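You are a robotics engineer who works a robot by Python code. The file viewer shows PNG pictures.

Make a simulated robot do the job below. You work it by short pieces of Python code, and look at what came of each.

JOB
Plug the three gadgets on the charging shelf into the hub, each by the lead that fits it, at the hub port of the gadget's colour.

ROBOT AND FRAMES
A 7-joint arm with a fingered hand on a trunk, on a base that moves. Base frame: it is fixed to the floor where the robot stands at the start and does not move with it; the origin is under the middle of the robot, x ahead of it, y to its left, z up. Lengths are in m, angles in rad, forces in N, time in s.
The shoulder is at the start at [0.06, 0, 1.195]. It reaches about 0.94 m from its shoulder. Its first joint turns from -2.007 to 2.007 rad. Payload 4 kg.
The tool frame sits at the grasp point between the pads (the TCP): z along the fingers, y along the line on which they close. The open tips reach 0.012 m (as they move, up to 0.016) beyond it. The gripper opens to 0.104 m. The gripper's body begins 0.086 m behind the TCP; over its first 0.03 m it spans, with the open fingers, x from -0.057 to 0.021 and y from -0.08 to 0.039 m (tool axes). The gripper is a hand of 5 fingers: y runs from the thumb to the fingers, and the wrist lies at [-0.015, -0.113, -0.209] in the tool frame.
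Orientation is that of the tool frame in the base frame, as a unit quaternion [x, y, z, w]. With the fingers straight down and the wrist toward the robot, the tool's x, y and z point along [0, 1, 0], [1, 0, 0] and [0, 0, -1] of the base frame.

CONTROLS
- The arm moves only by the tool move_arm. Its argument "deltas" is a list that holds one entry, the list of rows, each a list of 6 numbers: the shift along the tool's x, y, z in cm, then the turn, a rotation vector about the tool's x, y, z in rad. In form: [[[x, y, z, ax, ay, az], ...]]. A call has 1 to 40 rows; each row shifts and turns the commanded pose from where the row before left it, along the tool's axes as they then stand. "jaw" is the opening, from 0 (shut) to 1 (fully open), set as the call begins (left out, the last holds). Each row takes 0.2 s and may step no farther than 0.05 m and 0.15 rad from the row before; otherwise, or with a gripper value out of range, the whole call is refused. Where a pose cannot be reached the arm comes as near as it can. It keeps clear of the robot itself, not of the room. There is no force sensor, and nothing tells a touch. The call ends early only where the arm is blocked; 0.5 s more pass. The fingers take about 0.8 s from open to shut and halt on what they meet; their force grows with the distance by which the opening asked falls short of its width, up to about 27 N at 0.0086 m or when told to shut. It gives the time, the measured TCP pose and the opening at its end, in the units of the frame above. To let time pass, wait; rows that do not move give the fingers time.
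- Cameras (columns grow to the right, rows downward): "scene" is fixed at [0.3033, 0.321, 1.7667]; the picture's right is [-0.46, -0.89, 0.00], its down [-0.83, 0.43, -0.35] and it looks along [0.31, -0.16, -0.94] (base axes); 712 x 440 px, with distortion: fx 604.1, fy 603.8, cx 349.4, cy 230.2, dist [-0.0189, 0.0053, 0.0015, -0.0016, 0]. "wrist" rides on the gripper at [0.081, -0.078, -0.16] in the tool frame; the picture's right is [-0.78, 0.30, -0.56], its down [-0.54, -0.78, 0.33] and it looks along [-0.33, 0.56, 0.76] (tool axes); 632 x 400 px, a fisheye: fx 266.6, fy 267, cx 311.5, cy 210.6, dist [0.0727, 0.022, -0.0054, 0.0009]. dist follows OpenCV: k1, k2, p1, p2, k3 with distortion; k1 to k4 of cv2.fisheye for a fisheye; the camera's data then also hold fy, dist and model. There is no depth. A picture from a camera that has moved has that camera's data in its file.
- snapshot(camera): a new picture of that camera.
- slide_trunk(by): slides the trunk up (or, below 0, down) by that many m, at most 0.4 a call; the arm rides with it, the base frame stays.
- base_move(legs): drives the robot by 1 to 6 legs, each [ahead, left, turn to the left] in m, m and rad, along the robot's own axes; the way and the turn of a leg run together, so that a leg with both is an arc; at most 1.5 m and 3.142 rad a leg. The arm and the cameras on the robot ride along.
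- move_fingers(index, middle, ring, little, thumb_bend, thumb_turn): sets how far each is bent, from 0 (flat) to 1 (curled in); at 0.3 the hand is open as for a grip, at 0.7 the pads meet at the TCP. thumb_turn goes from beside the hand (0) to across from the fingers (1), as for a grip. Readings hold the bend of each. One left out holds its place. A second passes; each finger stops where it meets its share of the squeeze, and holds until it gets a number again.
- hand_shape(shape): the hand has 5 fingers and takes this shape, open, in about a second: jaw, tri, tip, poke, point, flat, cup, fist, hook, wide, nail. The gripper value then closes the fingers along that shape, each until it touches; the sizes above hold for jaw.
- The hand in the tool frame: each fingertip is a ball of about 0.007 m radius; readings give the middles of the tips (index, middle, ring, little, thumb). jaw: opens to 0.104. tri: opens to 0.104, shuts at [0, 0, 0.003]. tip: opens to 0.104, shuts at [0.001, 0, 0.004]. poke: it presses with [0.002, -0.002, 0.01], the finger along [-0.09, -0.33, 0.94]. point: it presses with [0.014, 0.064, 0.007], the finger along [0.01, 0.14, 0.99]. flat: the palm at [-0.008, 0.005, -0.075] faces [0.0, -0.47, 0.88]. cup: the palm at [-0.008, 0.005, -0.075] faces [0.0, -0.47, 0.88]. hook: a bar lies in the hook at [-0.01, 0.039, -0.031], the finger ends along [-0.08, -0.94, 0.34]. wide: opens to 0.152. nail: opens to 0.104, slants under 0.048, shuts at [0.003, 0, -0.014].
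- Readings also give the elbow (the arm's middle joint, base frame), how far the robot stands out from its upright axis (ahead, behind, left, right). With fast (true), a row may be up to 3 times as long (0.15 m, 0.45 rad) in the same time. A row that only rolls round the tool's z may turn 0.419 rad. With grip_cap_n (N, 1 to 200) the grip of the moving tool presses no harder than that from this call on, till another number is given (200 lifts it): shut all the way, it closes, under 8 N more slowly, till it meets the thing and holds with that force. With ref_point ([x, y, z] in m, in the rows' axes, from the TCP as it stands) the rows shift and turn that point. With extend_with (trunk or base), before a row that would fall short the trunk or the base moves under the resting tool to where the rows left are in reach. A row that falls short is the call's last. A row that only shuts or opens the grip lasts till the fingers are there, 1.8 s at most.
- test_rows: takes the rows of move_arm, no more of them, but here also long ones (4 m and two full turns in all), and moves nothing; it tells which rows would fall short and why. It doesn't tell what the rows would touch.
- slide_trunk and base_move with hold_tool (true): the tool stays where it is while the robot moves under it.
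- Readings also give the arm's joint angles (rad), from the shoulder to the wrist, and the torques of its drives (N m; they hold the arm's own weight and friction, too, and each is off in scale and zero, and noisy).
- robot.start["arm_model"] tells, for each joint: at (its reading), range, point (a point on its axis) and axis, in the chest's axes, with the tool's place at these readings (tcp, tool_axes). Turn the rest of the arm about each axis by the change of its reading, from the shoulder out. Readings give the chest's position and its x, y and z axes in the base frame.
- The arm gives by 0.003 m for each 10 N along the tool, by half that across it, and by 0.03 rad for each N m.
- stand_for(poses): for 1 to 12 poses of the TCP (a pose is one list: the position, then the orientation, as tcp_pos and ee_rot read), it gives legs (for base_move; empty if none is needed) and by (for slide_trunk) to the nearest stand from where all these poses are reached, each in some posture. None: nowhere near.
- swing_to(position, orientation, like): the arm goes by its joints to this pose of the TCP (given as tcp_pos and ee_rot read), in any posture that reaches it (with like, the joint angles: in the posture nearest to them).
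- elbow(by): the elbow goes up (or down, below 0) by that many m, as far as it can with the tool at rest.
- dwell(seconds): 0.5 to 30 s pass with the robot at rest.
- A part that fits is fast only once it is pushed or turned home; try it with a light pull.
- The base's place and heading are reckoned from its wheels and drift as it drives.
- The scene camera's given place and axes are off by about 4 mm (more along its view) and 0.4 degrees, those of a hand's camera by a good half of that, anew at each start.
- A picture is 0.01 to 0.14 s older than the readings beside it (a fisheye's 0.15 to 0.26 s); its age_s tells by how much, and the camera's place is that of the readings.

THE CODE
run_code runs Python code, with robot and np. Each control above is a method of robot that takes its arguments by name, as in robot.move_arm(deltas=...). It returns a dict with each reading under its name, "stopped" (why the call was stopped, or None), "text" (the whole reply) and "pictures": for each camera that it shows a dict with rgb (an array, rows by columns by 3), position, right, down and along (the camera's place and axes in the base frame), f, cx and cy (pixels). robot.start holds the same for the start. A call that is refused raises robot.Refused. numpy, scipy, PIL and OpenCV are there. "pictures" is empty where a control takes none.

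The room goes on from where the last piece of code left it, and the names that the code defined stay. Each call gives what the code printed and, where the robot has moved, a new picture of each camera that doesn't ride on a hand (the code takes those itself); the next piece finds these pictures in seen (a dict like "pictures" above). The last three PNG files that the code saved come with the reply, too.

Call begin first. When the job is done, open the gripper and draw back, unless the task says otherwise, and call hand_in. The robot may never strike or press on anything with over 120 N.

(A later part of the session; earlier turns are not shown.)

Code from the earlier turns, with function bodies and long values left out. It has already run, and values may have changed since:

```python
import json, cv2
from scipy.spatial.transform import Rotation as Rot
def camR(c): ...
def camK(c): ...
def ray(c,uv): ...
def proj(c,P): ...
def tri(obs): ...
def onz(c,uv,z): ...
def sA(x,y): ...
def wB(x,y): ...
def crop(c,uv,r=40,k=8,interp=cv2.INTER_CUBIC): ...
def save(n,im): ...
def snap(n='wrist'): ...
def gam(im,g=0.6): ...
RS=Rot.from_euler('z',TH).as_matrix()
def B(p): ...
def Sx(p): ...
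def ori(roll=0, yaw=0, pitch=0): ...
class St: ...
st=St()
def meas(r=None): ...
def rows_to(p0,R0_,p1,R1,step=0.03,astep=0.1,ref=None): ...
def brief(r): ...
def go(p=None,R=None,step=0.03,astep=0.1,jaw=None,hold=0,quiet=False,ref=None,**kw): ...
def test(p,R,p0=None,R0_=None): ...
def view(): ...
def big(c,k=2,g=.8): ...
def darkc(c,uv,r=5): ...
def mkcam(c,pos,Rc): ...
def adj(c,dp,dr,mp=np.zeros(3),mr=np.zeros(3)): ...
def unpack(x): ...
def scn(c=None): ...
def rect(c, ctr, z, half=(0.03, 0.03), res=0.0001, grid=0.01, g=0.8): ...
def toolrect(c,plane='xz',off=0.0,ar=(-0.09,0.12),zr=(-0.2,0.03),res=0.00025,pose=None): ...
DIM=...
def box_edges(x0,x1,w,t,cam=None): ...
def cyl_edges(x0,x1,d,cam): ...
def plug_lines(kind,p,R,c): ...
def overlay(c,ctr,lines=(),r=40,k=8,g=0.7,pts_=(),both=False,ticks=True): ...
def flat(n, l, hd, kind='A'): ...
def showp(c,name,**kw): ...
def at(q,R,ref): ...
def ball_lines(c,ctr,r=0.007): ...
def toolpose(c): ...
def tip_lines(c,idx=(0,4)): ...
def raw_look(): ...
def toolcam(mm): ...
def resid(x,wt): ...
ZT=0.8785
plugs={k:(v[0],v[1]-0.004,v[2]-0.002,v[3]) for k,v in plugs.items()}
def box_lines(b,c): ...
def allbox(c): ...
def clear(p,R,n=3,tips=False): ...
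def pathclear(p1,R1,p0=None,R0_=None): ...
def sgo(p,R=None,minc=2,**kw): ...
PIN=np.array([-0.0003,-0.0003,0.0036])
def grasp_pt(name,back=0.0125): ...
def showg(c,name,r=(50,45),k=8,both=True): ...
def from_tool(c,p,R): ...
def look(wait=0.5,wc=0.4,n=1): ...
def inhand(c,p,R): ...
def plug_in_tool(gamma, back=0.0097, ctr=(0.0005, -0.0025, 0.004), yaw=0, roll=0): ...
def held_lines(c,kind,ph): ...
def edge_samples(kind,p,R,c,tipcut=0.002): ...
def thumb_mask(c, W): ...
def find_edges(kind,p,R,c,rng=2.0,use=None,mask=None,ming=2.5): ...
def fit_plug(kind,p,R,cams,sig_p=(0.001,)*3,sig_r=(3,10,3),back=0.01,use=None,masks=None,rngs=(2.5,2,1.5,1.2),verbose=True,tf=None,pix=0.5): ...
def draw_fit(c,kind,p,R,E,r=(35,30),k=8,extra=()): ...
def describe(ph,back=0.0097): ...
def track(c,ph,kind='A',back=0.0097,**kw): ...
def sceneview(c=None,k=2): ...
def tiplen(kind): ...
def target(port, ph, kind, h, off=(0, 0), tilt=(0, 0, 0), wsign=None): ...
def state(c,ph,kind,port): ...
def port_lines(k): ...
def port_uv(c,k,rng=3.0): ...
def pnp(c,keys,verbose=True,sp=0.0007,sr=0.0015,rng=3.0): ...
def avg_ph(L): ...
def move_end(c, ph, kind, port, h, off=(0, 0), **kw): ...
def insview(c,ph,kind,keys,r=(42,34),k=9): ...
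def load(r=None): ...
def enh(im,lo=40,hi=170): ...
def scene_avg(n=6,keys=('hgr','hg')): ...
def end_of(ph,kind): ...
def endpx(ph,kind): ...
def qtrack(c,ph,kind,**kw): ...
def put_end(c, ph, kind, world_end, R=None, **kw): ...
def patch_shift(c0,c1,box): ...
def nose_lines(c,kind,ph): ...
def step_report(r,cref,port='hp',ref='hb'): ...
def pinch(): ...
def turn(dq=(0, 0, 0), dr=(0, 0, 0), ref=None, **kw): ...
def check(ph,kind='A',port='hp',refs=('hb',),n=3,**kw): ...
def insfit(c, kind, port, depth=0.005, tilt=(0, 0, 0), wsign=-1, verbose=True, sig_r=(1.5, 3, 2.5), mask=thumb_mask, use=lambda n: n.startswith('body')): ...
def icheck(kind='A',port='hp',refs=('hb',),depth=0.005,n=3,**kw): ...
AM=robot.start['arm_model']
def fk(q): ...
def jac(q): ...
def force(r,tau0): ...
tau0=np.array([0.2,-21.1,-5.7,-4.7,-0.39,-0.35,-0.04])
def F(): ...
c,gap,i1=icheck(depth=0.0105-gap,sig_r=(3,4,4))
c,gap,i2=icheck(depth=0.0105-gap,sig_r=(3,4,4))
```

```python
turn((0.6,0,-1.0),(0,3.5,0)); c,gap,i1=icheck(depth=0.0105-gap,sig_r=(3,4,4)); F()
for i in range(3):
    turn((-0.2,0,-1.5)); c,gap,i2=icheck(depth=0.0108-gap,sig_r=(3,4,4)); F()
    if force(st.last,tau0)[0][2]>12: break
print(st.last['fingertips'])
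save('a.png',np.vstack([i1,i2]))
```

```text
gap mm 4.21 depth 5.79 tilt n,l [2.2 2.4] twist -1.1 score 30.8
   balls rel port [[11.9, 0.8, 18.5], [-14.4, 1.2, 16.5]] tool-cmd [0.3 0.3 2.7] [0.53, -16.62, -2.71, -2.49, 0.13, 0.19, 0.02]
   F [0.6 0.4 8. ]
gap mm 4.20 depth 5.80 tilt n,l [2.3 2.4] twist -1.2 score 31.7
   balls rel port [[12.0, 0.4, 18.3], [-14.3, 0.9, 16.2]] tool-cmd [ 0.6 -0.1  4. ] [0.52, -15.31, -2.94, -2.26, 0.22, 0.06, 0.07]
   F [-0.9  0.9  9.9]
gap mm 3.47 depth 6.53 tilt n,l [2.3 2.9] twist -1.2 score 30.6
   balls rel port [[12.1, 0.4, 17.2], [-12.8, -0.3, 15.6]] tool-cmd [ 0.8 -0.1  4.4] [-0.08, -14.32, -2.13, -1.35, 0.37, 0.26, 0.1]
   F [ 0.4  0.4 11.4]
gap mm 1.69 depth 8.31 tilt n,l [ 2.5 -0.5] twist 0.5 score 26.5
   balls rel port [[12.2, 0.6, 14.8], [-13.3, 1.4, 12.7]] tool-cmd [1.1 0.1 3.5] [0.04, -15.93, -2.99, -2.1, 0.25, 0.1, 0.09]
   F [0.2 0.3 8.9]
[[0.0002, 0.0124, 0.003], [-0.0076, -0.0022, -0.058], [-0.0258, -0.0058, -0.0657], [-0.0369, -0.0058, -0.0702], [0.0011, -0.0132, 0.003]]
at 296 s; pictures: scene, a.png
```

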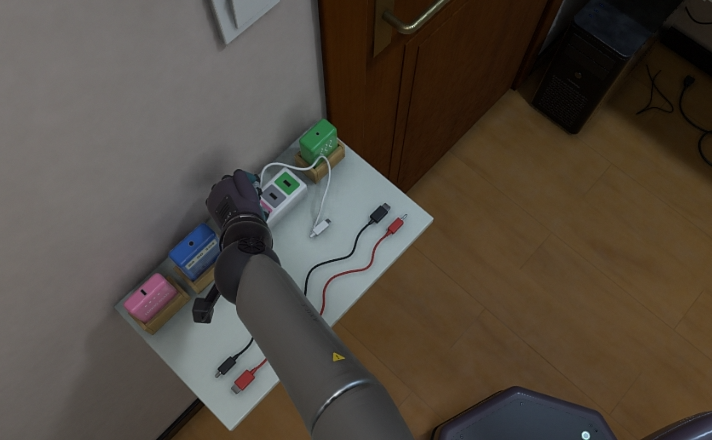

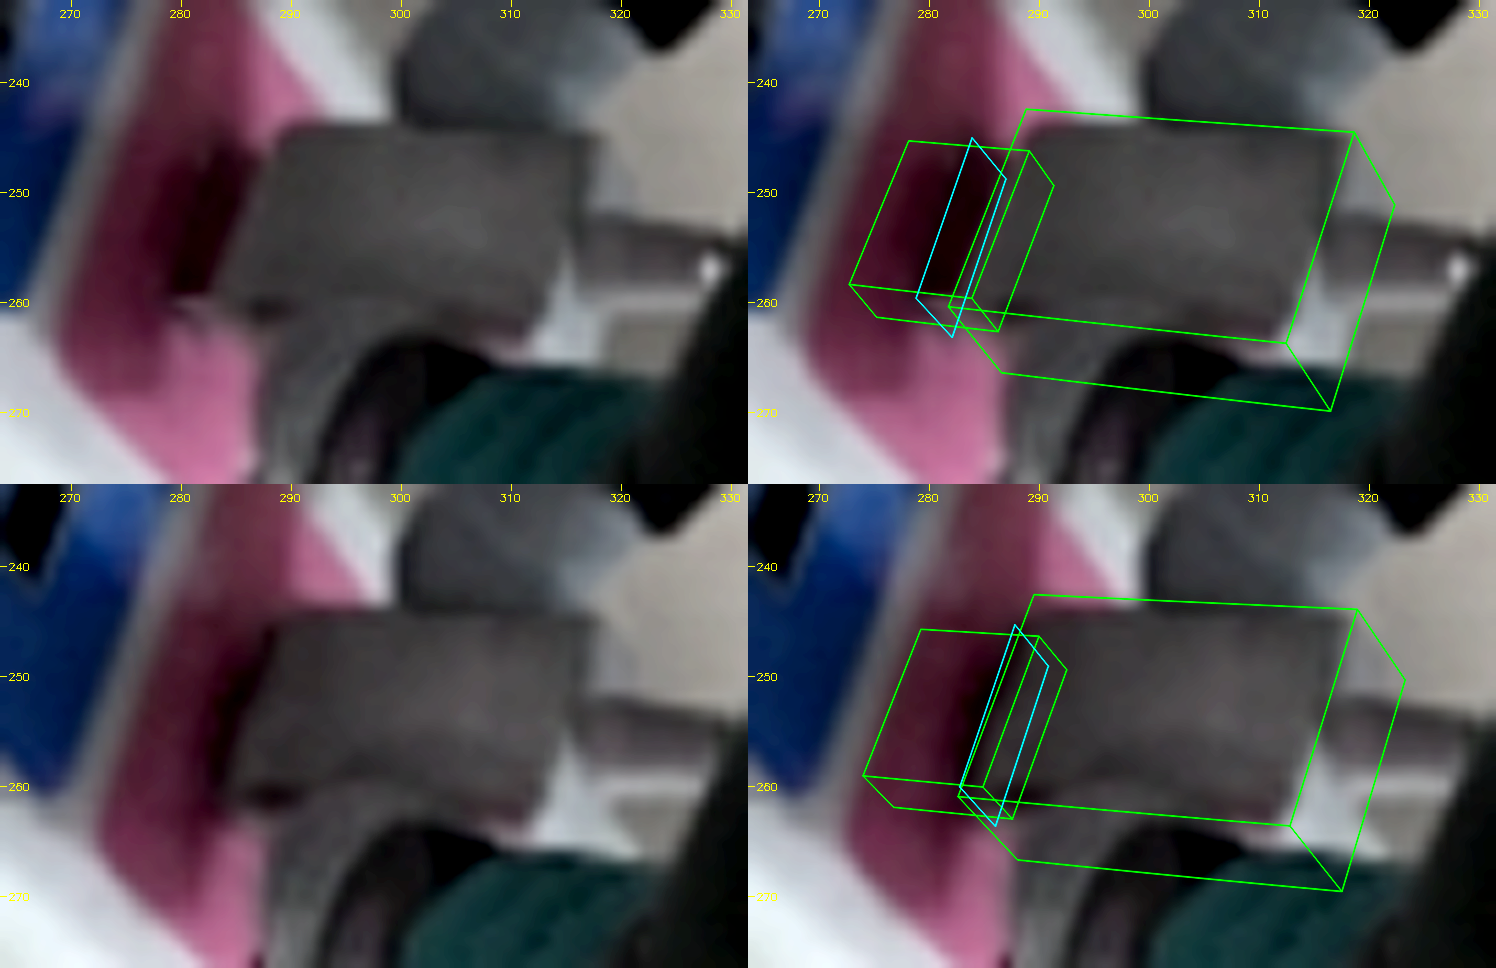

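```python
for i in range(4):
    turn((0,0,-1.2)); c,gap,i2=icheck(depth=min(0.0105-gap,0.0095),sig_r=(2,2,2)); F()
    if i==0: i1=i2
    if force(st.last,tau0)[0][2]>15: break
print(st.last['fingertips'])
save('a.png',np.vstack([i1,i2]))
```

```text
gap mm 0.03 depth 9.97 tilt n,l [1.4 0.8] twist 0.3 score 20.4
   balls rel port [[12.0, 0.8, 13.8], [-13.5, 1.5, 11.7]] tool-cmd [1.  0.3 3.7] [0.46, -15.18, -2.39, -2.19, 0.34, 0.2, 0.09]
   F [-0.1  0.5 10.3]
gap mm 0.10 depth 9.90 tilt n,l [1.4 0.9] twist 0.4 score 21.4
   balls rel port [[12.2, 0.8, 13.5], [-13.1, 1.1, 12.1]] tool-cmd [1.2 0.4 4.6] [-0.82, -14.52, -2.35, -2.03, 0.43, 0.23, 0.11]
   F [ 1.  -0.4 10.3]
gap mm 0.14 depth 9.86 tilt n,l [0.3 0.1] twist 0.4 score 21.8
   balls rel port [[12.3, 0.9, 12.9], [-13.0, 1.2, 11.6]] tool-cmd [1.2 0.5 5.2] [0.31, -14.32, -1.33, -1.0, 0.41, 0.27, 0.06]
   F [ 0.3  0.5 12.4]
gap mm 0.08 depth 9.92 tilt n,l [0.6 0.3] twist 0.4 score 20.0
   balls rel port [[12.4, 0.5, 12.4], [-13.0, 0.7, 11.0]] tool-cmd [1.3 0.  5.9] [-0.36, -13.19, -1.15, -0.99, 0.54, 0.53, 0.13]
   F [ 1.7  0.  12.9]
[[0.0002, 0.0124, 0.003], [-0.0076, -0.0022, -0.058], [-0.0258, -0.0058, -0.0657], [-0.0369, -0.0058, -0.0702], [0.0003, -0.013, 0.0027]]
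at 298 s; pictures: scene, a.png
```

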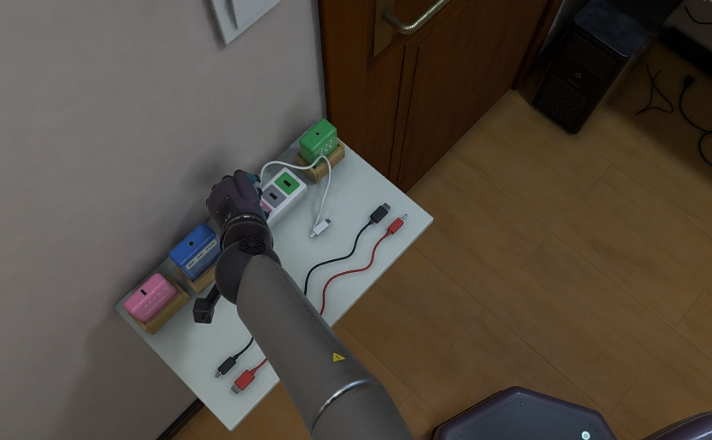

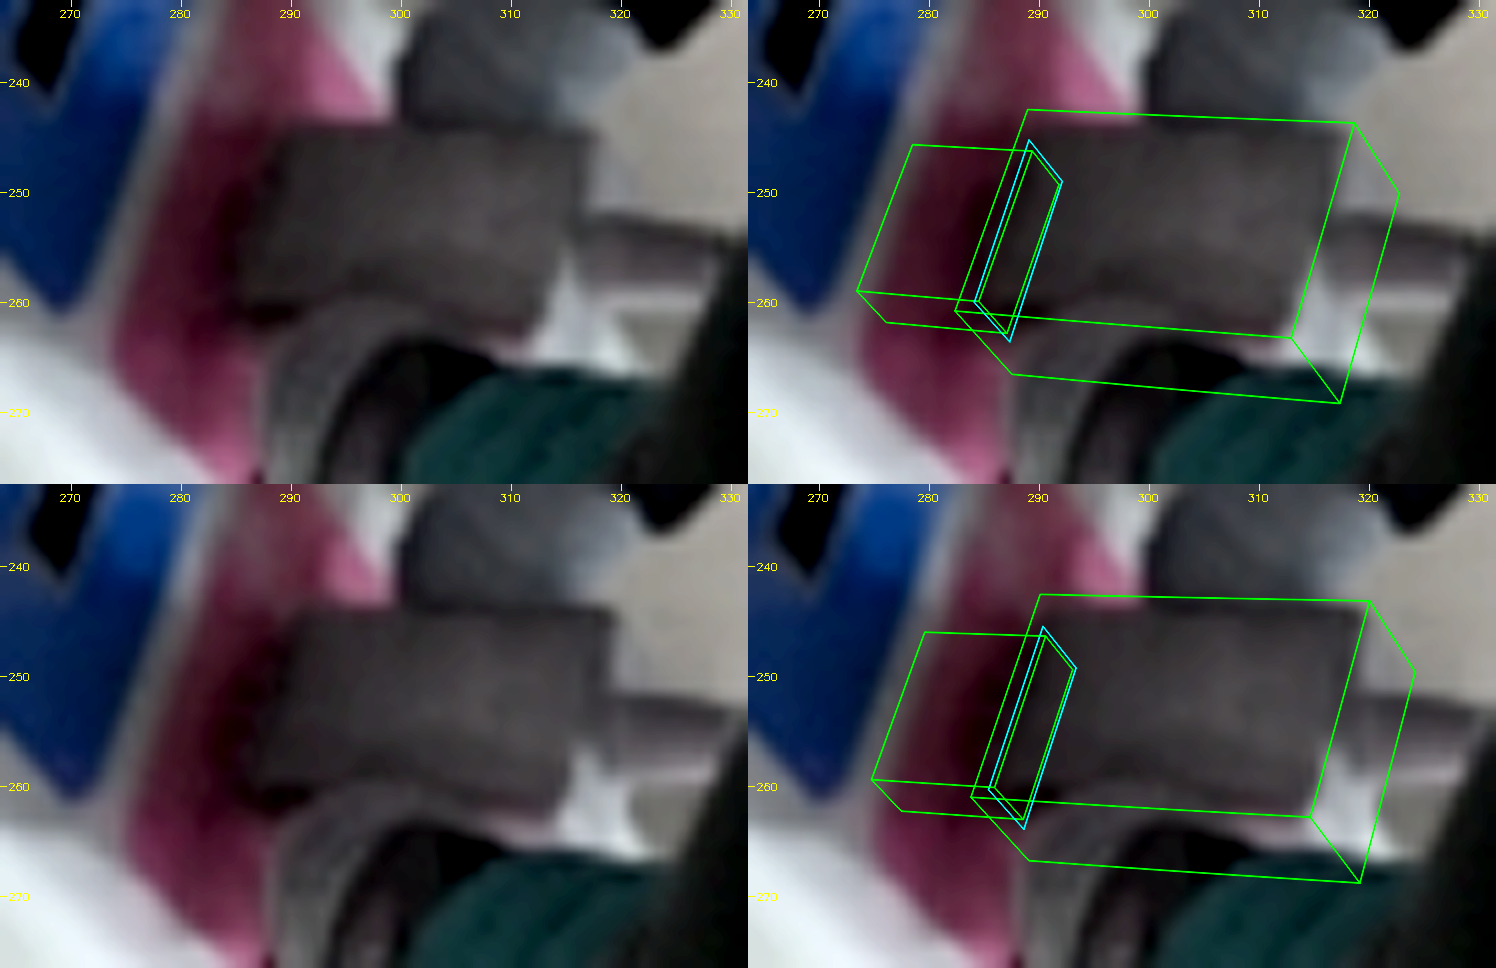

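```python
turn((1.0,0,8.3),step=0.003); c,gap,i1=icheck(depth=0.0095,sig_r=(2,2,2)); F()
turn((-0.8,0,-6.3),step=0.003); c,gap,i1=icheck(depth=0.0095,sig_r=(2,2,2)); F()
turn((1.0,0,5.0),step=0.003)
go(jaw=0.3,hold=2,quiet=True); c,gap,i2=icheck(depth=0.0095,sig_r=(2,2,2),use=lambda n:n.startswith('body')); F()
save('a.png',np.vstack([i1,i2]))
go(Sx(st.p)+[-0.003,0.012,0.05],step=0.01)
sgo([0.68,0.13,1.07],ori(roll=-20),step=0.02)
c=look(); save('b.png',big(c))
```

```text
gap mm 0.46 depth 9.54 tilt n,l [0.6 0.6] twist 0.1 score 22.7
   balls rel port [[11.8, 1.4, 13.2], [-13.7, 1.5, 12.7]] tool-cmd [-0.6  1.1 -0.4] [0.12, -19.46, -4.66, -2.85, -0.15, -0.05, -0.04]
   F [1.2 0.3 3. ]
gap mm 0.40 depth 9.60 tilt n,l [0.5 0.7] twist -0.3 score 19.7
   balls rel port [[13.5, 1.3, 12.2], [-13.8, 0.5, 12.1]] tool-cmd [0.6 0.4 4.5] [0.63, -14.13, -1.71, -1.7, 0.43, 0.28, 0.12]
   F [-0.2  0.7 12.3]
gap mm 0.28 depth 9.72 tilt n,l [0.1 0.3] twist 1.6 score 45.3
   balls rel port [[21.7, 0.3, 12.0], [-23.8, 0.8, 10.6]] tool-cmd [-1.   0.2 -0.8] [0.14, -20.59, -6.08, -4.25, -0.31, -0.39, -0.04]
   F [-0.5  0.4  0.6]
tcp [0.7304 0.061  0.9773] err mm [-0.6 -0.9  0.2] rot err [-0.02  0.23 -0.09] open 0.0335 q [-1.073, 1.213, -0.815, 1.206, -0.047, 0.407, 0.431] 
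tcp [0.6803 0.1291 1.0704] err mm [ 0.3 -0.9  0.4] rot err [-0.37  0.17 -0.29] open 0.0335 q [-1.136, 0.883, -0.712, 1.316, -0.009, 0.565, 0.333]
at 307 s; pictures: scene, a.png, b.png
```

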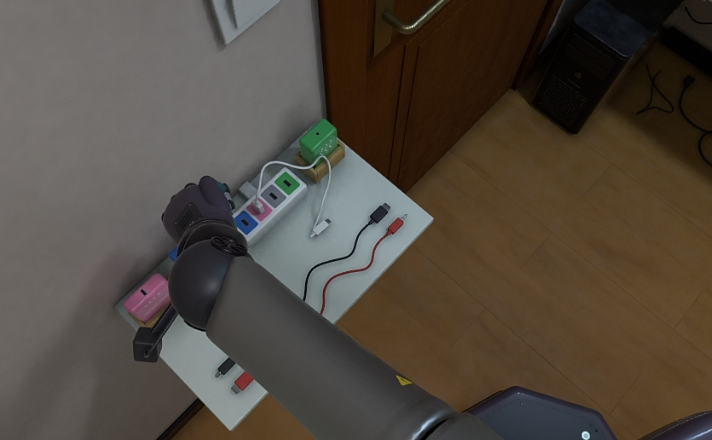

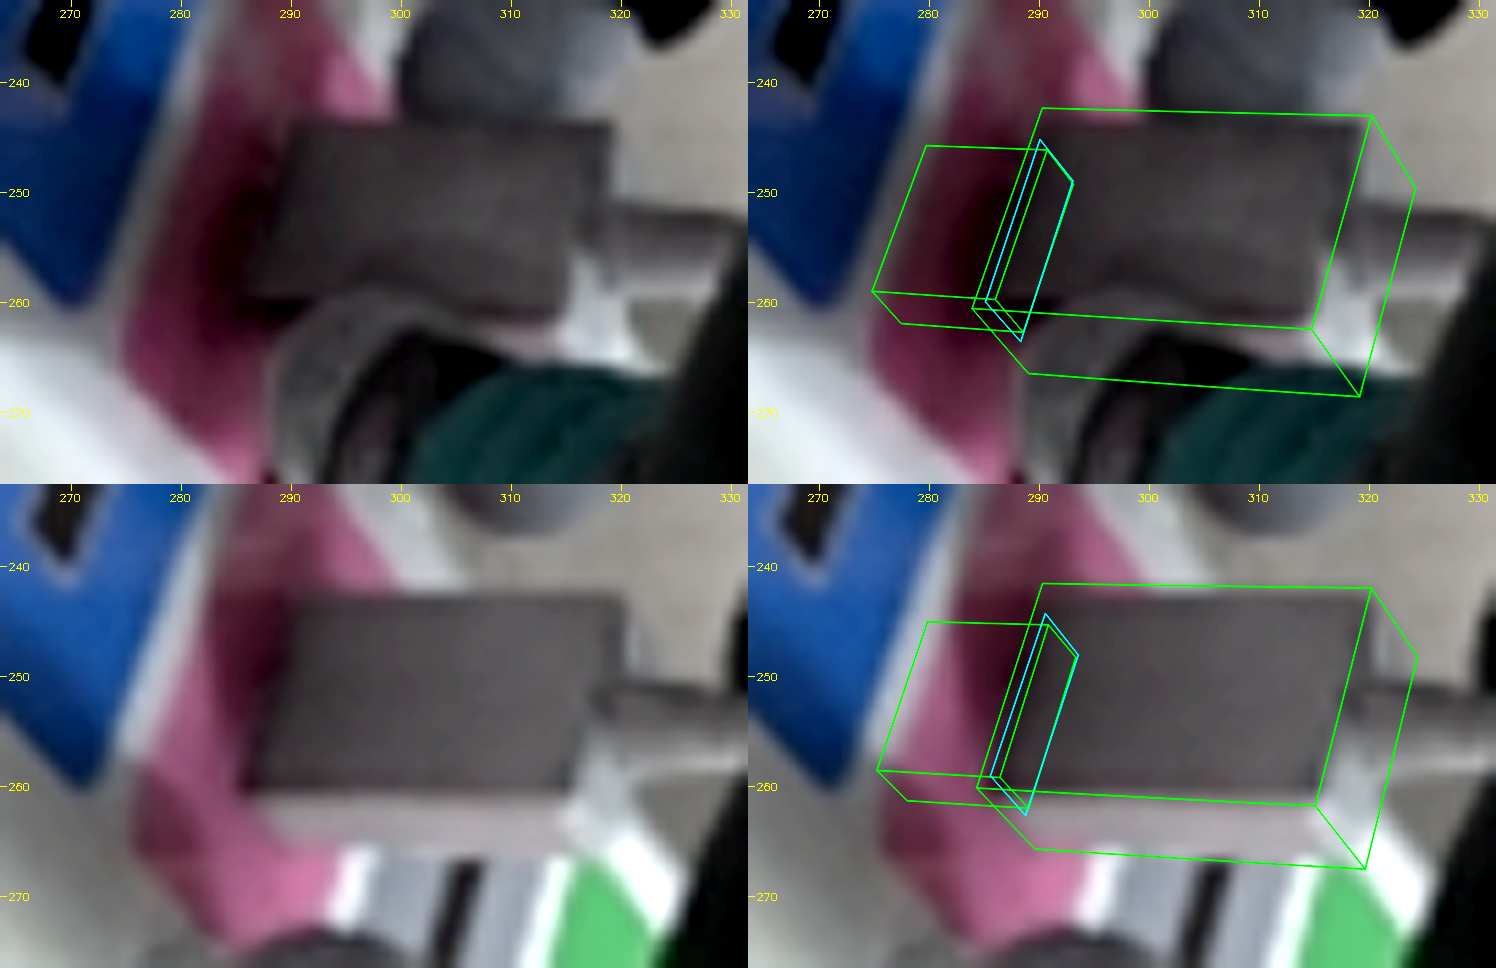

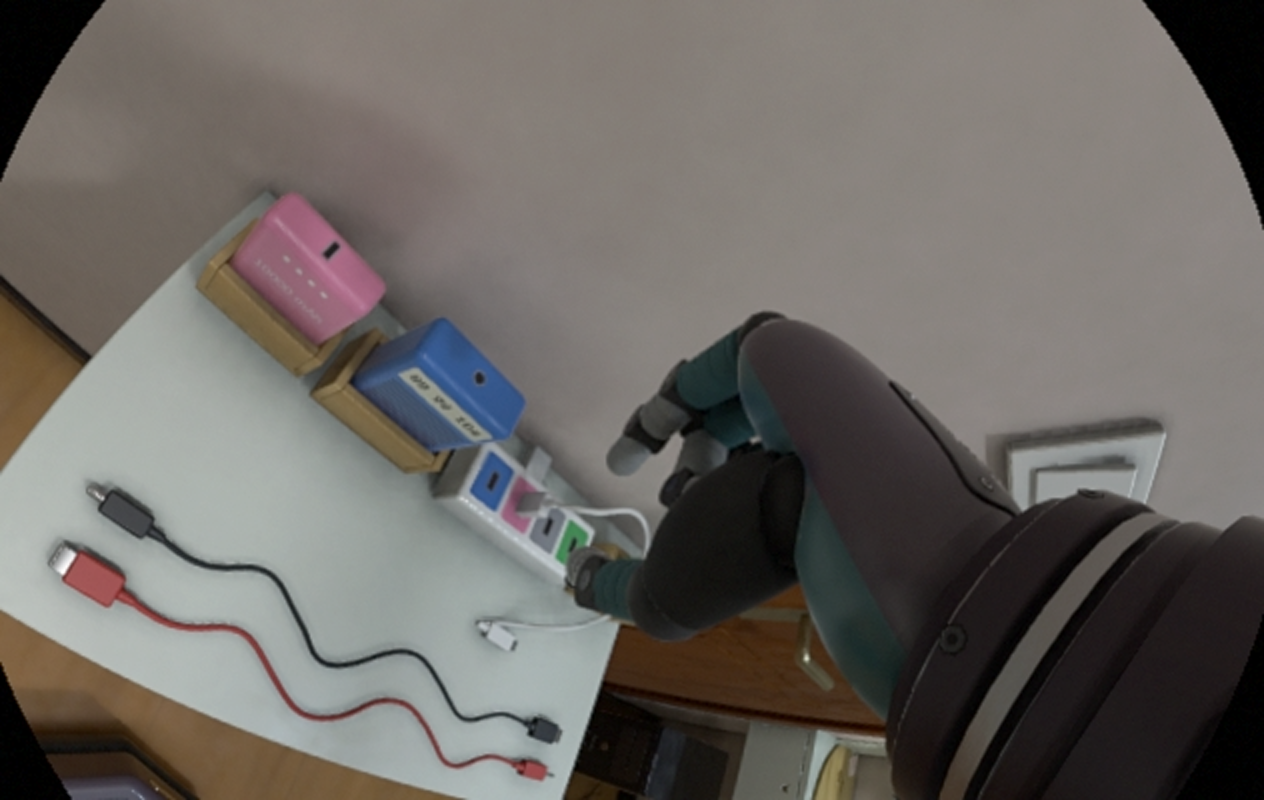

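```python
sgo([0.60,0.10,1.06],ori(),step=0.03)
sgo([0.58,-0.10,1.02],ori(),step=0.03)
c=look(n=2); c=pnp(c,['gport'],rng=2)
def fit_flat(c,name,mask=None,**kw):
    kind,n,l,hd=plugs[name]; (pp,RR),E=fit_plug(kind,*flat(n,l,hd,kind),[c],sig_p=(0.003,0.003,0.0001),sig_r=(0.3,0.3,5),masks=[mask],rngs=(3,2.5,2,1.5),**kw)
    q=Sx(pp); a=RS.T@RR[:,0]; plugs[name]=(kind,float(q[0]),float(q[1]),float(np.degrees(np.arctan2(a[1],a[0])))); print(name,np.round(plugs[name][1:],4))
    return draw_fit(c,kind,pp,RR,E[0],r=(28,24),k=7)
i1=fit_flat(c,'kA',verbose=False); i2=fit_flat(c,'rb',verbose=False)
save('a.png',np.hstack([i1,i2]))
st.last=robot.hand_shape(shape='poke'); it=np.array([0.002,0.0015,0.0037])
Rp=ori(pitch=35); ZP=ZT+0.009+0.007
q=grasp_pt('kA',0.018); q[2]=ZP
sgo(at(q+[0,0,0.05],Rp,it),Rp)
r=go(at(q+[0,0,0.005],Rp,it),Rp,step=0.015); tq=np.array(r['joint torques'])
def press(q,R,ref,f=2.0,z0=0.003,zmin=-0.0025):
    r=go(at(np.array(q)+[0,0,z0],R,ref),R,step=0.003,quiet=True); t0=np.array(r['joint torques']); z=z0
    while z>zmin+1e-6:
        z-=0.001; r=go(at(np.array(q)+[0,0,z],R,ref),R,quiet=True); Fz=force(r,t0)[0]; print(round(z*1000,1),Fz,end='; ')
        if Fz[2]>f: break
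    print(); return z
z=press(q,Rp,it)
```

```text
tcp [0.5988 0.1004 1.0615] err mm [-1.2  0.4  1.5] rot err [-0.23  0.12 -0.24] open 0.0335 q [-0.873, 0.552, -0.387, 1.756, 0.161, 0.241, 0.126] 
tcp [ 0.5788 -0.1013  1.0218] err mm [-1.2 -1.3  1.8] rot err [-0.04  0.25 -0.24] open 0.0335 q [0.105, 0.571, 0.26, 1.854, 0.15, 0.108, -0.407] 
pnp shift mm [-0.51 -0.7  -0.37] rot [-0.01  0.02 -0.03] res {'gport': [0.0, 0.1]}
kA [  0.6015  -0.0928 -90.3305]
rb [  0.5695  -0.0971 -89.2693]
tcp [ 0.5975 -0.0783  0.9491] err mm [-0.8 -1.5  2.4] rot err [-0.36  0.01 -0.19] open 0.0 q [0.387, 1.061, 0.548, 2.054, -0.253, -1.007, -0.461] 
tcp [ 0.5981 -0.0771  0.9022] err mm [-0.1 -0.2  0.5] rot err [-0.21 -0.02 -0.15] open 0.0 q [0.36, 1.197, 0.499, 1.988, -0.309, -1.072, -0.466] 
2.0 [ 1.1  0.1 -1. ]; 1.0 [-0.6 -0.1 -0. ]; 0.0 [ 0.8  0.  -0.7]; -1.0 [2.4 0.4 0.4]; -2.0 [0.7 0.7 2.3];
at 319 s; pictures: scene, a.png
```

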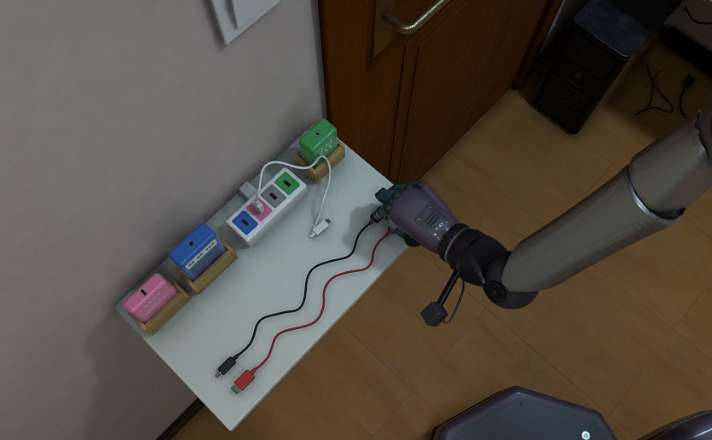

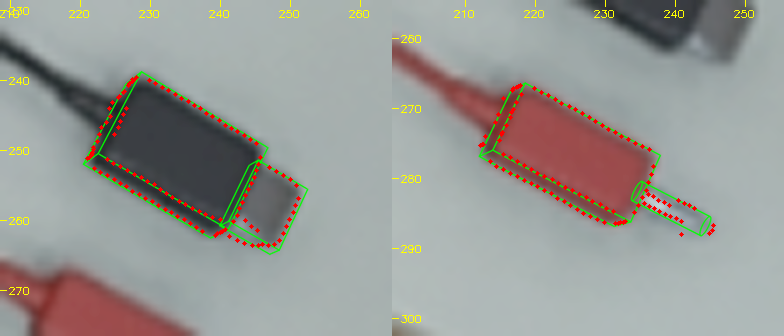

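```python
go(at([0.614,-0.095,ZP+z],Rp,it),Rp,step=0.005,quiet=True)
go(at([0.616,-0.132,ZP+z],Rp,it),Rp,step=0.005,quiet=True)
go(at([0.616,-0.132,ZP+0.01],Rp,it),Rp,step=0.004,quiet=True)
go(at([0.61,-0.17,ZP+0.04],Rp,it),Rp,step=0.015)
c=look(n=2); plugs['kA']=('A',0.616,-0.148,-90)
i1=fit_flat(c,'kA',verbose=False)
save('a.png',np.hstack([cv2.resize(i1,None,fx=1.5,fy=1.5),rect(c,(0.615,-0.13),ZT,(0.0252,0.035),0.0001)]))
```

```text
tcp [ 0.6042 -0.172   0.9377] err mm [-2.5  0.   1. ] rot err [-0.2   0.16 -0.07] open 0.0 q [0.548, 1.084, 0.478, 1.92, -0.543, -0.867, -0.279] 
kA [  0.6163  -0.1467 -88.6042]
at 325 s; pictures: scene, a.png
```

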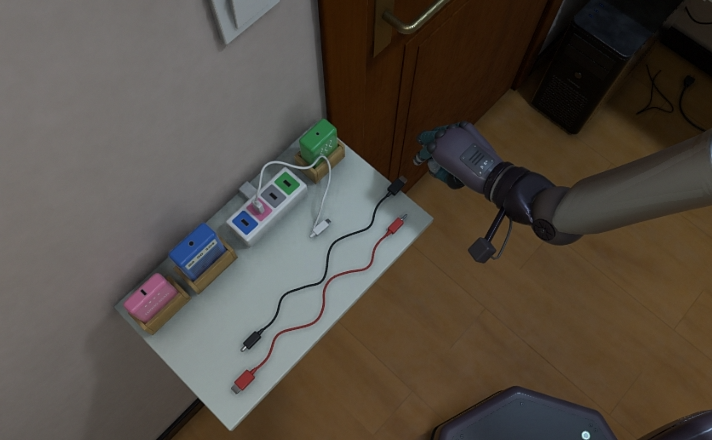

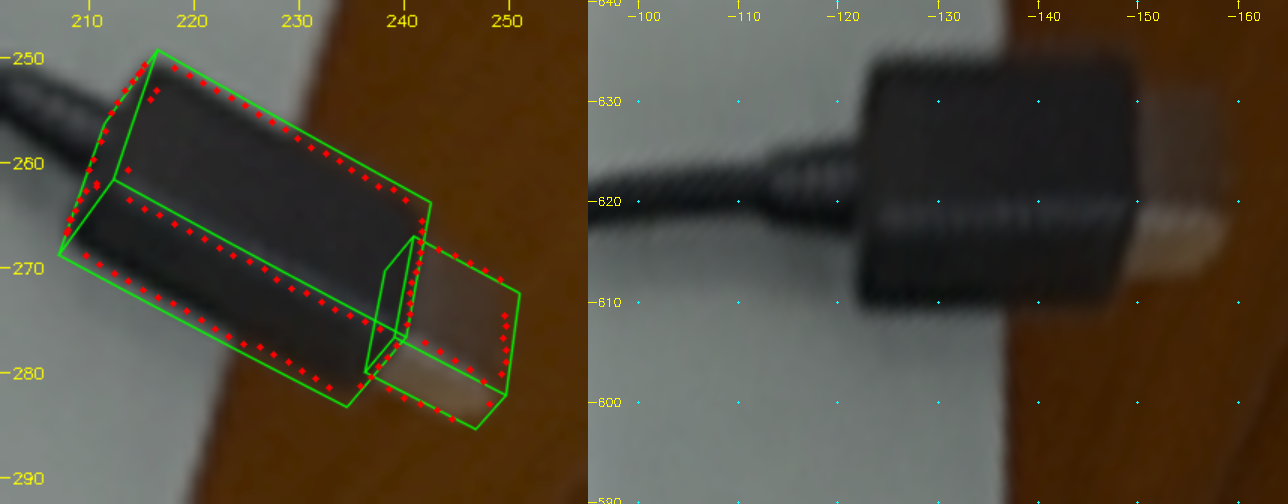

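```python
q=grasp_pt('kA',0.022); q[2]=ZP; q+=[0.001,0.0005,0]
go(at(q+[0,0,0.012],Rp,it),Rp,step=0.015,quiet=True)
z=press(q,Rp,it,f=1.5,zmin=-0.002)
go(at(q+[0,-0.0112,z],Rp,it),Rp,step=0.002,quiet=True)
go(at(q+[0,-0.0112,0.01],Rp,it),Rp,step=0.002,quiet=True)
go(at([0.61,-0.17,ZP+0.05],Rp,it),Rp,step=0.015,quiet=True)
sgo([0.615,-0.18,0.95],ori(roll=-10))
st.last=robot.hand_shape(shape='tip'); go(jaw=0.26,hold=2,quiet=True)
c=look(n=2); plugs['kA']=('A',0.6163,-0.157,-89)
i1=fit_flat(c,'kA',verbose=False)
save('a.png',np.hstack([cv2.resize(i1,None,fx=1.5,fy=1.5),rect(c,(0.615,-0.14),ZT,(0.0252,0.035),0.0001)]))
```

```text
2.0 [ 2.4 -0.1 -1.5]; 1.0 [-0.6 -0.1  0.1]; 0.0 [ 1.9 -0.2 -1.1]; -1.0 [ 1.8 -0.2 -0.9]; -2.0 [-0.1 -0.4  1.6]; 
tcp [ 0.6138 -0.1816  0.9521] err mm [-1.2 -1.6  2.1] rot err [-0.28 -0.01 -0.25] open 0.0 q [0.026, 0.801, 0.077, 1.693, -0.017, -0.016, -0.365] 
kA [  0.6133  -0.1562 -91.4197]
at 341 s; pictures: scene, a.png
```

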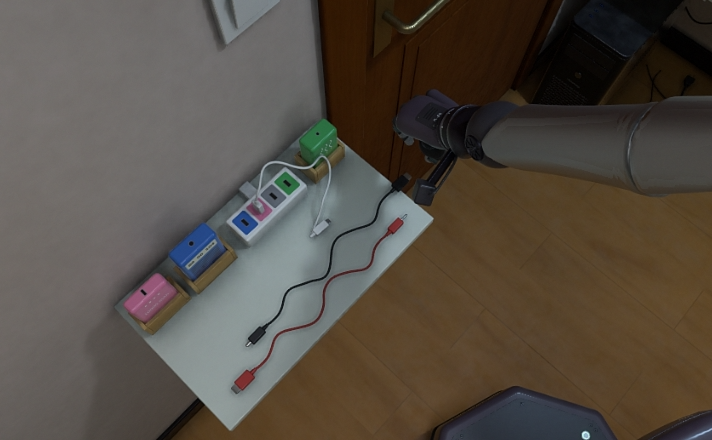

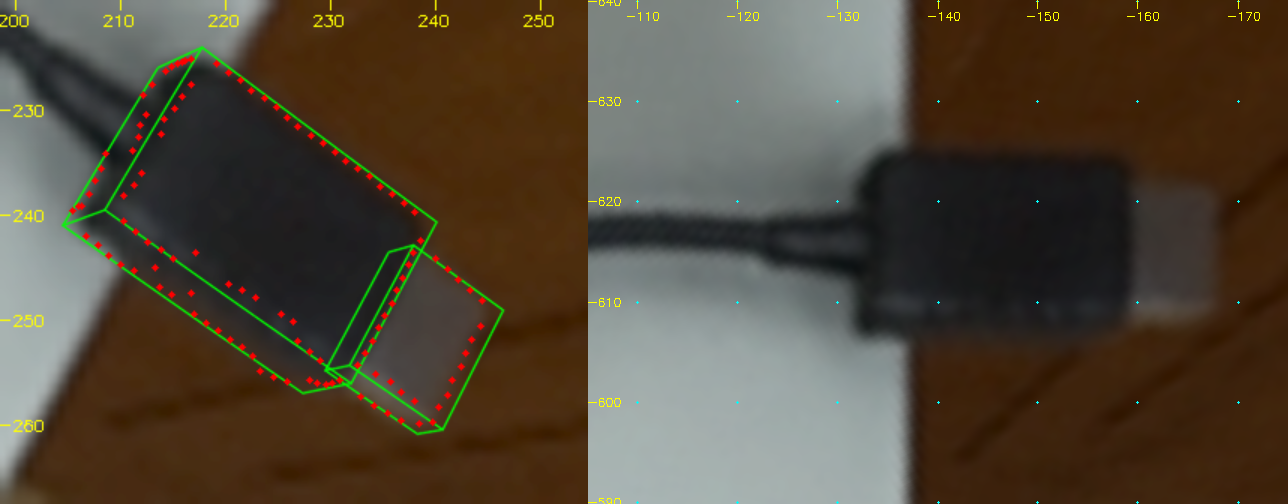

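```python
cs=scene_avg(4)
def show_pose(p,R,back=0.0125):
    Rr=RS.T@R; a=Rr[:,0]; print('front',Sx(p),'mid',Sx(p-back*R[:,0]),'heading %.1f droop %.1f roll %.1f'%(np.degrees(np.arctan2(a[1],a[0])),np.degrees(-np.arcsin(a[2])),np.degrees(np.arcsin(Rr[2,1]))))
(pw,Rw),E=fit_plug('A',*flat(0.615,-0.157,-90),[c,cs],sig_p=(0.002,0.002,0.003),sig_r=(5,15,5),back=0.02,rngs=(3,2.5,2,1.5,1.2)); show_pose(pw,Rw)
save('a.png',np.hstack([draw_fit(c,'A',pw,Rw,E[0],r=(28,24),k=10),draw_fit(cs,'A',pw,Rw,E[1],r=(20,16),k=15)]))
```

```text
scene offset px [0.05 0.05]
fit shift mm [-1.66 -2.62  3.54] rot deg [4.6 6.2 0.1] sd [0.39 0.42 1.16 2.16 1.4  0.65] n [111, 121] cost 31.5
front [ 0.6125 -0.1552  0.8844] mid [ 0.6124 -0.1428  0.8857] heading -89.7 droop 6.2 roll 4.6
at 341 s; pictures: a.png
```

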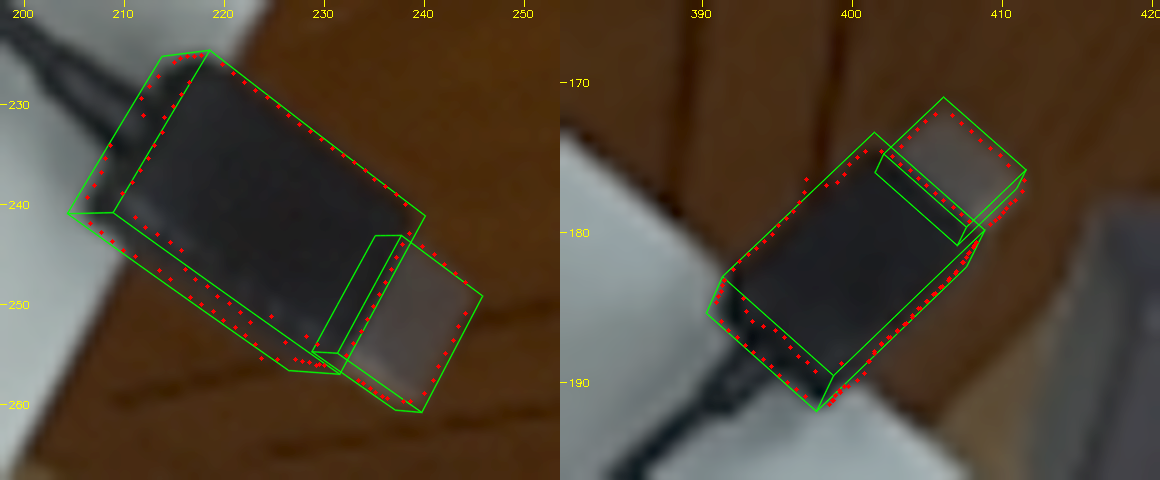

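```python
Rg=ori(roll=-45); gp=np.array([0.6145,-0.1452,ZT+0.004])
print(clear(at(gp,Rg,PIN),Rg,4))
sgo(at(gp+[0,-0.005,0.05],Rg,PIN),Rg)
sgo(at(gp+[0,-0.001,0.012],Rg,PIN),Rg,step=0.01)
c=look(n=2)
def mk_plug(n,l,hd,droop,edge_back=0.0195,kind='A'):
    R=RS@Rot.from_euler('z',hd,degrees=True).as_matrix()@Rot.from_euler('y',droop,degrees=True).as_matrix()
    return B([n,l,ZT+DIM[kind]['T']/2-edge_back*np.sin(np.radians(droop))]),R
(pw,Rw),E=fit_plug('A',*mk_plug(0.6145,-0.1565,-90,4),[c],sig_p=(0.0007,0.0015,0.002),sig_r=(3,6,3),back=0.012,masks=[thumb_mask],rngs=(3,2.5,2,1.5,1.2)); show_pose(pw,Rw)
tp,tR=toolpose(c); print('balls',[Sx(tp+tR@t) for t in c['tips'][[0,4]]])
save('a.png',draw_fit(c,'A',pw,Rw,E[0],r=(50,40),k=9,extra=tip_lines(c)+[(np.array([B([n_,-0.1368,ZT]) for n_ in np.linspace(0.56,0.68,9)]),(0,255,255))]))
```

```text
[(1.9, 'idip', 'shelf'), (7.9, 'tip_', 'shelf'), (13.6, 'ipip', 'shelf'), (24.2, 'mdip', 'shelf')]
tcp [ 0.6124 -0.1486  0.9372] err mm [-2.4 -1.1  2.4] rot err [-0.11  0.21  0.2 ] open 0.0261 q [-1.028, 1.236, -0.927, 1.738, 0.429, -0.089, -0.229] 
tcp [ 0.6128 -0.1436  0.8984] err mm [-2.  -0.2  1.6] rot err [0.09 0.11 0.04] open 0.0261 q [-1.03, 1.34, -0.908, 1.7, 0.475, -0.113, -0.188] 
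fit shift mm [0.21 0.01 1.25] rot deg [ 0.5  0.  -0.6] sd [0.66 0.35 0.25 1.17 0.72 1.07] n [103] cost 13.7
front [ 0.6144 -0.1568  0.8829] mid [ 0.6145 -0.1443  0.8837] heading -90.6 droop 4.0 roll 0.4
balls [array([ 0.6343, -0.1471,  0.8949]), array([ 0.5914, -0.1455,  0.8959])]
at 345 s; pictures: scene, a.png
```

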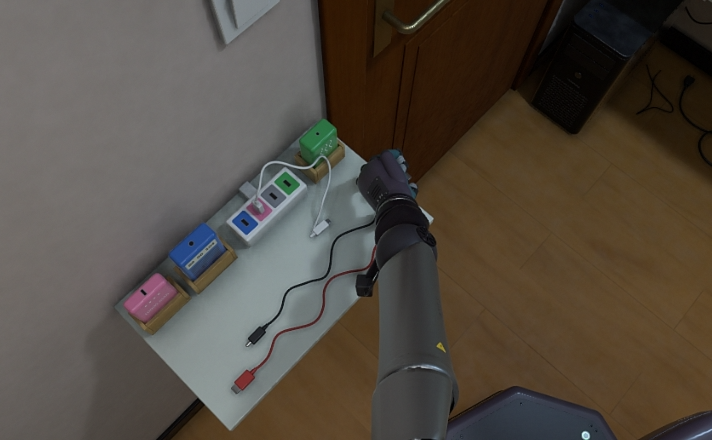

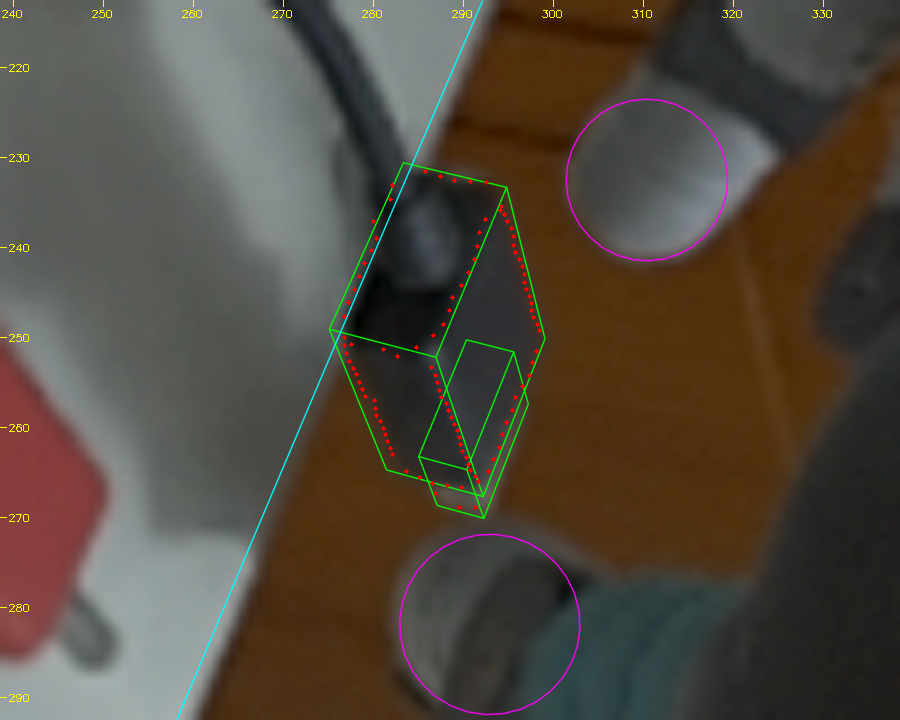

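```python
r=turn((2.6,1.0,-6),step=0.003); t0=np.array(r['joint torques'])
for dz in (-2.5,-1.5,-1.3):
    r=turn((0,0,dz)); print(force(r,t0)[0],r['fingertips'][0],r['fingertips'][4])
c1=look(n=2)
(pw1,Rw1),E1=fit_plug('A',pw,Rw,[c1],sig_p=(0.0007,0.0015,0.002),sig_r=(3,4,3),back=0.012,masks=[thumb_mask],rngs=(3,2.5,2,1.5,1.2)); show_pose(pw1,Rw1)
tp,tR=toolpose(c1); print('balls',[Sx(tp+tR@t) for t in c1['tips'][[0,4]]])
save('a.png',draw_fit(c1,'A',pw1,Rw1,E1[0],r=(40,35),k=9,extra=tip_lines(c1)))
```

```text
[-0.3  0.1  0. ] [-0.0002, 0.0207, 0.0046] [0.0002, -0.0222, 0.0028]
[ 0.3 -0.6 -0.1] [-0.0002, 0.0207, 0.0046] [0.0002, -0.0222, 0.0028]
[-0.6  0.1  0.4] [-0.0002, 0.0207, 0.0046] [0.0002, -0.0222, 0.0028]
fit shift mm [ 0.17  0.15 -0.09] rot deg [-0.2 -0.8  1.2] sd [0.66 0.4  0.24 1.22 0.84 1.5 ] n [94] cost 15.2
front [ 0.6148 -0.157   0.883 ] mid [ 0.6146 -0.1445  0.8836] heading -89.4 droop 3.2 roll 0.3
balls [array([ 0.637 , -0.1463,  0.8837]), array([ 0.5941, -0.1448,  0.8847])]
at 349 s; pictures: scene, a.png
```

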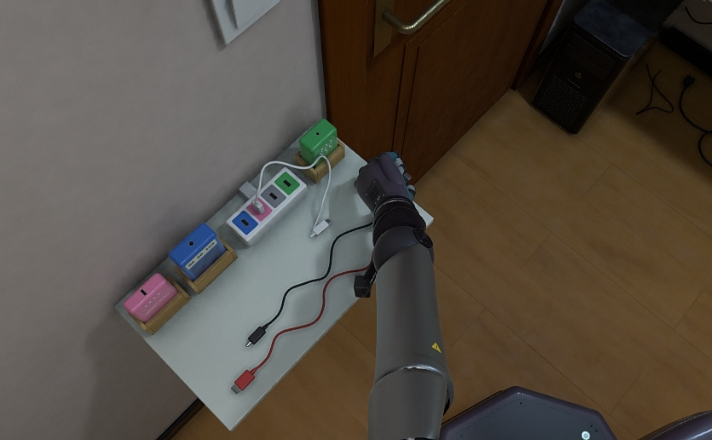

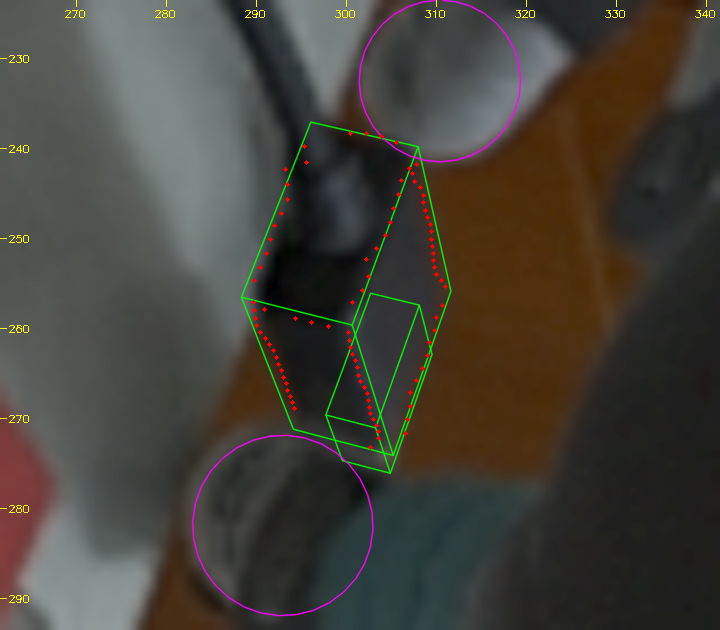

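```python
go(jaw=0.0,hold=4,grip_cap_n=4,quiet=True); print(st.last['fingertips'])
go(jaw=0.0,hold=1,grip_cap_n=9,quiet=True)
go(Sx(st.p)+[0,-0.001,0.02],step=0.005,quiet=True)
c=look(n=2); ph=inhand(c1,pw1,Rw1); describe(ph,0.0115)
ph,i1=track(c,ph,back=0.0115,sig_p=(0.0005,0.001,0.001),sig_r=(4,4,4)); print(st.last['fingertips'])
sgo([0.60,-0.11,0.97],ori(roll=-25),step=0.015)
sgo([0.60,-0.04,1.03],ori(roll=10),step=0.015); s1=sceneview()
c=look(n=2); ph,i2=track(c,ph,back=0.0115,sig_p=(0.0005,0.001,0.001),sig_r=(4,4,4))
save('a.png',np.hstack([i1,i2])); save('b.png',big(c,1.5))
```

```text
[[0.0007, 0.013, 0.004], [-0.0082, -0.0029, -0.0546], [-0.0249, -0.0057, -0.062], [-0.0372, -0.0071, -0.0665], [0.0003, -0.0143, 0.0022]]
gamma -41.8  lean y 0.5  width axis [ 0.0015  0.9999 -0.0104] pinch [ 0.5 -1.7  4.1]
fit shift mm [-0.08  1.2   0.03] rot deg [-4.7 -0.1 -2.4] sd [0.48 0.43 0.23 1.33 0.98 2.34] n [67] cost 9.4
gamma -42.0  lean y -1.9  width axis [0.0345 0.9966 0.0749] pinch [ 0.5 -0.5  4. ]
[[0.001, 0.0121, 0.0042], [-0.0073, -0.0019, -0.0583], [-0.0256, -0.0049, -0.0647], [-0.038, -0.0045, -0.0699], [0.0, -0.0158, 0.0027]]
tcp [ 0.5989 -0.1109  0.9708] err mm [-1.1 -0.9  0.8] rot err [ 0.    0.04 -0.2 ] open 0.0117 q [-0.745, 0.819, -0.579, 1.829, 0.257, -0.07, -0.274] 
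tcp [ 0.5966 -0.0416  1.0315] err mm [-3.4 -1.6  1.5] rot err [-0.15 -0.17 -0.17] open 0.0117 q [0.15, 0.614, 0.407, 1.806, 0.257, 0.148, -0.401] 
fit shift mm [-0.12  0.39 -0.64] rot deg [ 0.1 -1.3  1.5] sd [0.47 0.38 0.17 1.2  0.67 1.66] n [73] cost 6.4
gamma -43.2  lean y -0.3  width axis [0.0509 0.9972 0.0552] pinch [ 1.1 -0.2  4.3]
at 358 s; pictures: scene, a.png, b.png
```

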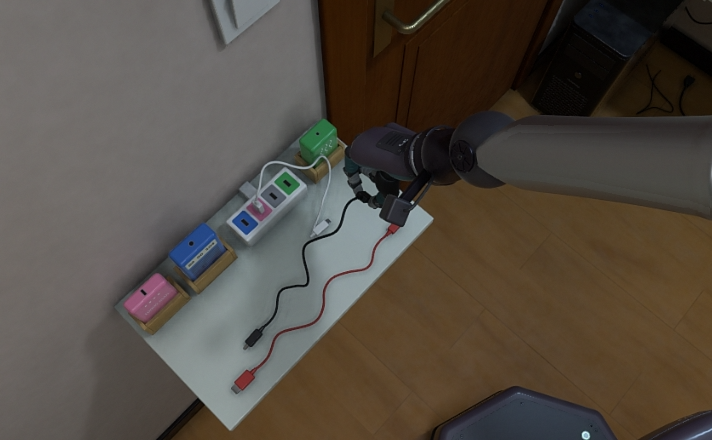

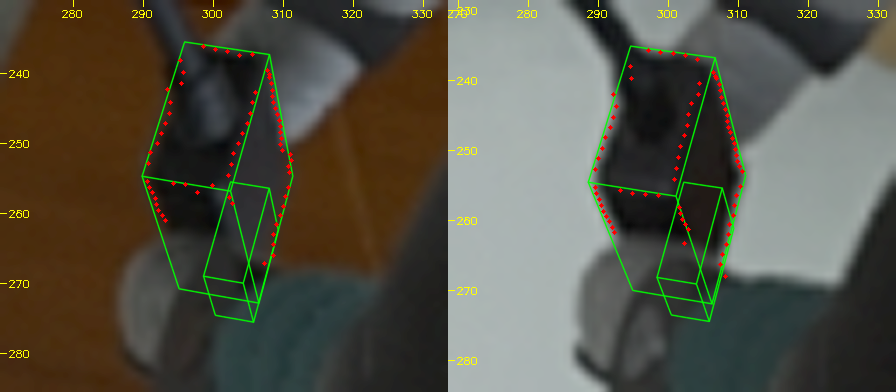

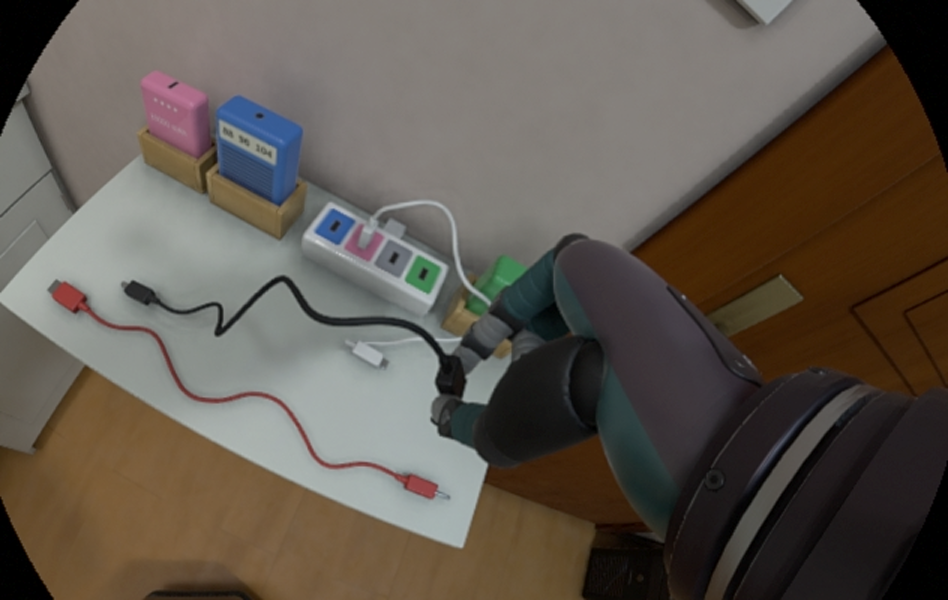

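```python
PH=np.array([0.0006,-0.001,0.0036]); Lp=0.0215
Rv=ori(roll=48); tipw=np.array([0.612,-0.062,ZT])
def pin_for(tipw,th,Lp=0.0215,ht=0.0012):
    t=np.radians(th); return tipw+np.array([0,-Lp*np.sin(t),Lp*np.cos(t)+ht*abs(np.sin(t))])
sgo(at(pin_for(tipw,5)+[0,0,0.05],Rv,PH),Rv,step=0.015)
r=go(at(pin_for(tipw,5)+[0,0,0.005],Rv,PH),Rv,step=0.01,jaw=0.0,grip_cap_n=4)
c=look(n=2); ph,i1=track(c,ph,back=0.0115,sig_p=(0.0005,0.001,0.001),sig_r=(4,4,4))
tp,tR=toolpose(c); print('end',Sx(tp+tR@end_of(ph,'A')))
z=press(pin_for(tipw,5),Rv,PH,f=1.5,z0=0.004,zmin=-0.003)
c=look(n=2,wait=0); ph,i2=track(c,ph,back=0.0115,sig_p=(0.0007,0.001,0.001),sig_r=(4,4,4))
save('a.png',np.hstack([i1,i2]))
```

```text
tcp [ 0.6113 -0.0671  0.9535] err mm [-1.7 -0.1  1.5] rot err [ 0.12 -0.06 -0.51] open 0.0107 q [0.724, 1.304, 0.918, 1.553, 0.354, 0.401, -0.78] 
tcp [ 0.6119 -0.0675  0.9084] err mm [-1.1 -0.6  1.4] rot err [ 0.05 -0.04 -0.32] open 0.0112 q [0.716, 1.415, 0.904, 1.504, 0.326, 0.38, -0.84] 
fit shift mm [-0.01 -0.74 -0.57] rot deg [ 1.4 -0.1  3.1] sd [0.47 0.34 0.18 1.18 0.68 1.34] n [73] cost 6.7
gamma -43.1  lean y 2.8  width axis [ 0.0701  0.9975 -0.0001] pinch [ 1.5 -0.9  4.7]
end [ 0.6121 -0.0613  0.8842]
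3.0 [ 0.6 -0.3 -0.6]; 2.0 [ 0.5  0.  -0.5]; 1.0 [-0.4 -0.3  0.1]; 0.0 [ 1.1  0.4 -0.9]; -1.0 [ 0.7  0.1 -0.6]; -2.0 [-0.6 -0.6  0.2]; -3.0 [ 1.7  0.4 -0.5]; 
fit shift mm [-0.2   0.41  0.38] rot deg [-1.1  1.5  0.4] sd [0.64 0.38 0.22 1.08 0.64 1.45] n [74] cost 6.2
gamma -41.7  lean y 3.0  width axis [0.0883 0.9961 0.0081] pinch [ 1.4 -0.5  4.3]
at 368 s; pictures: scene, a.png
```

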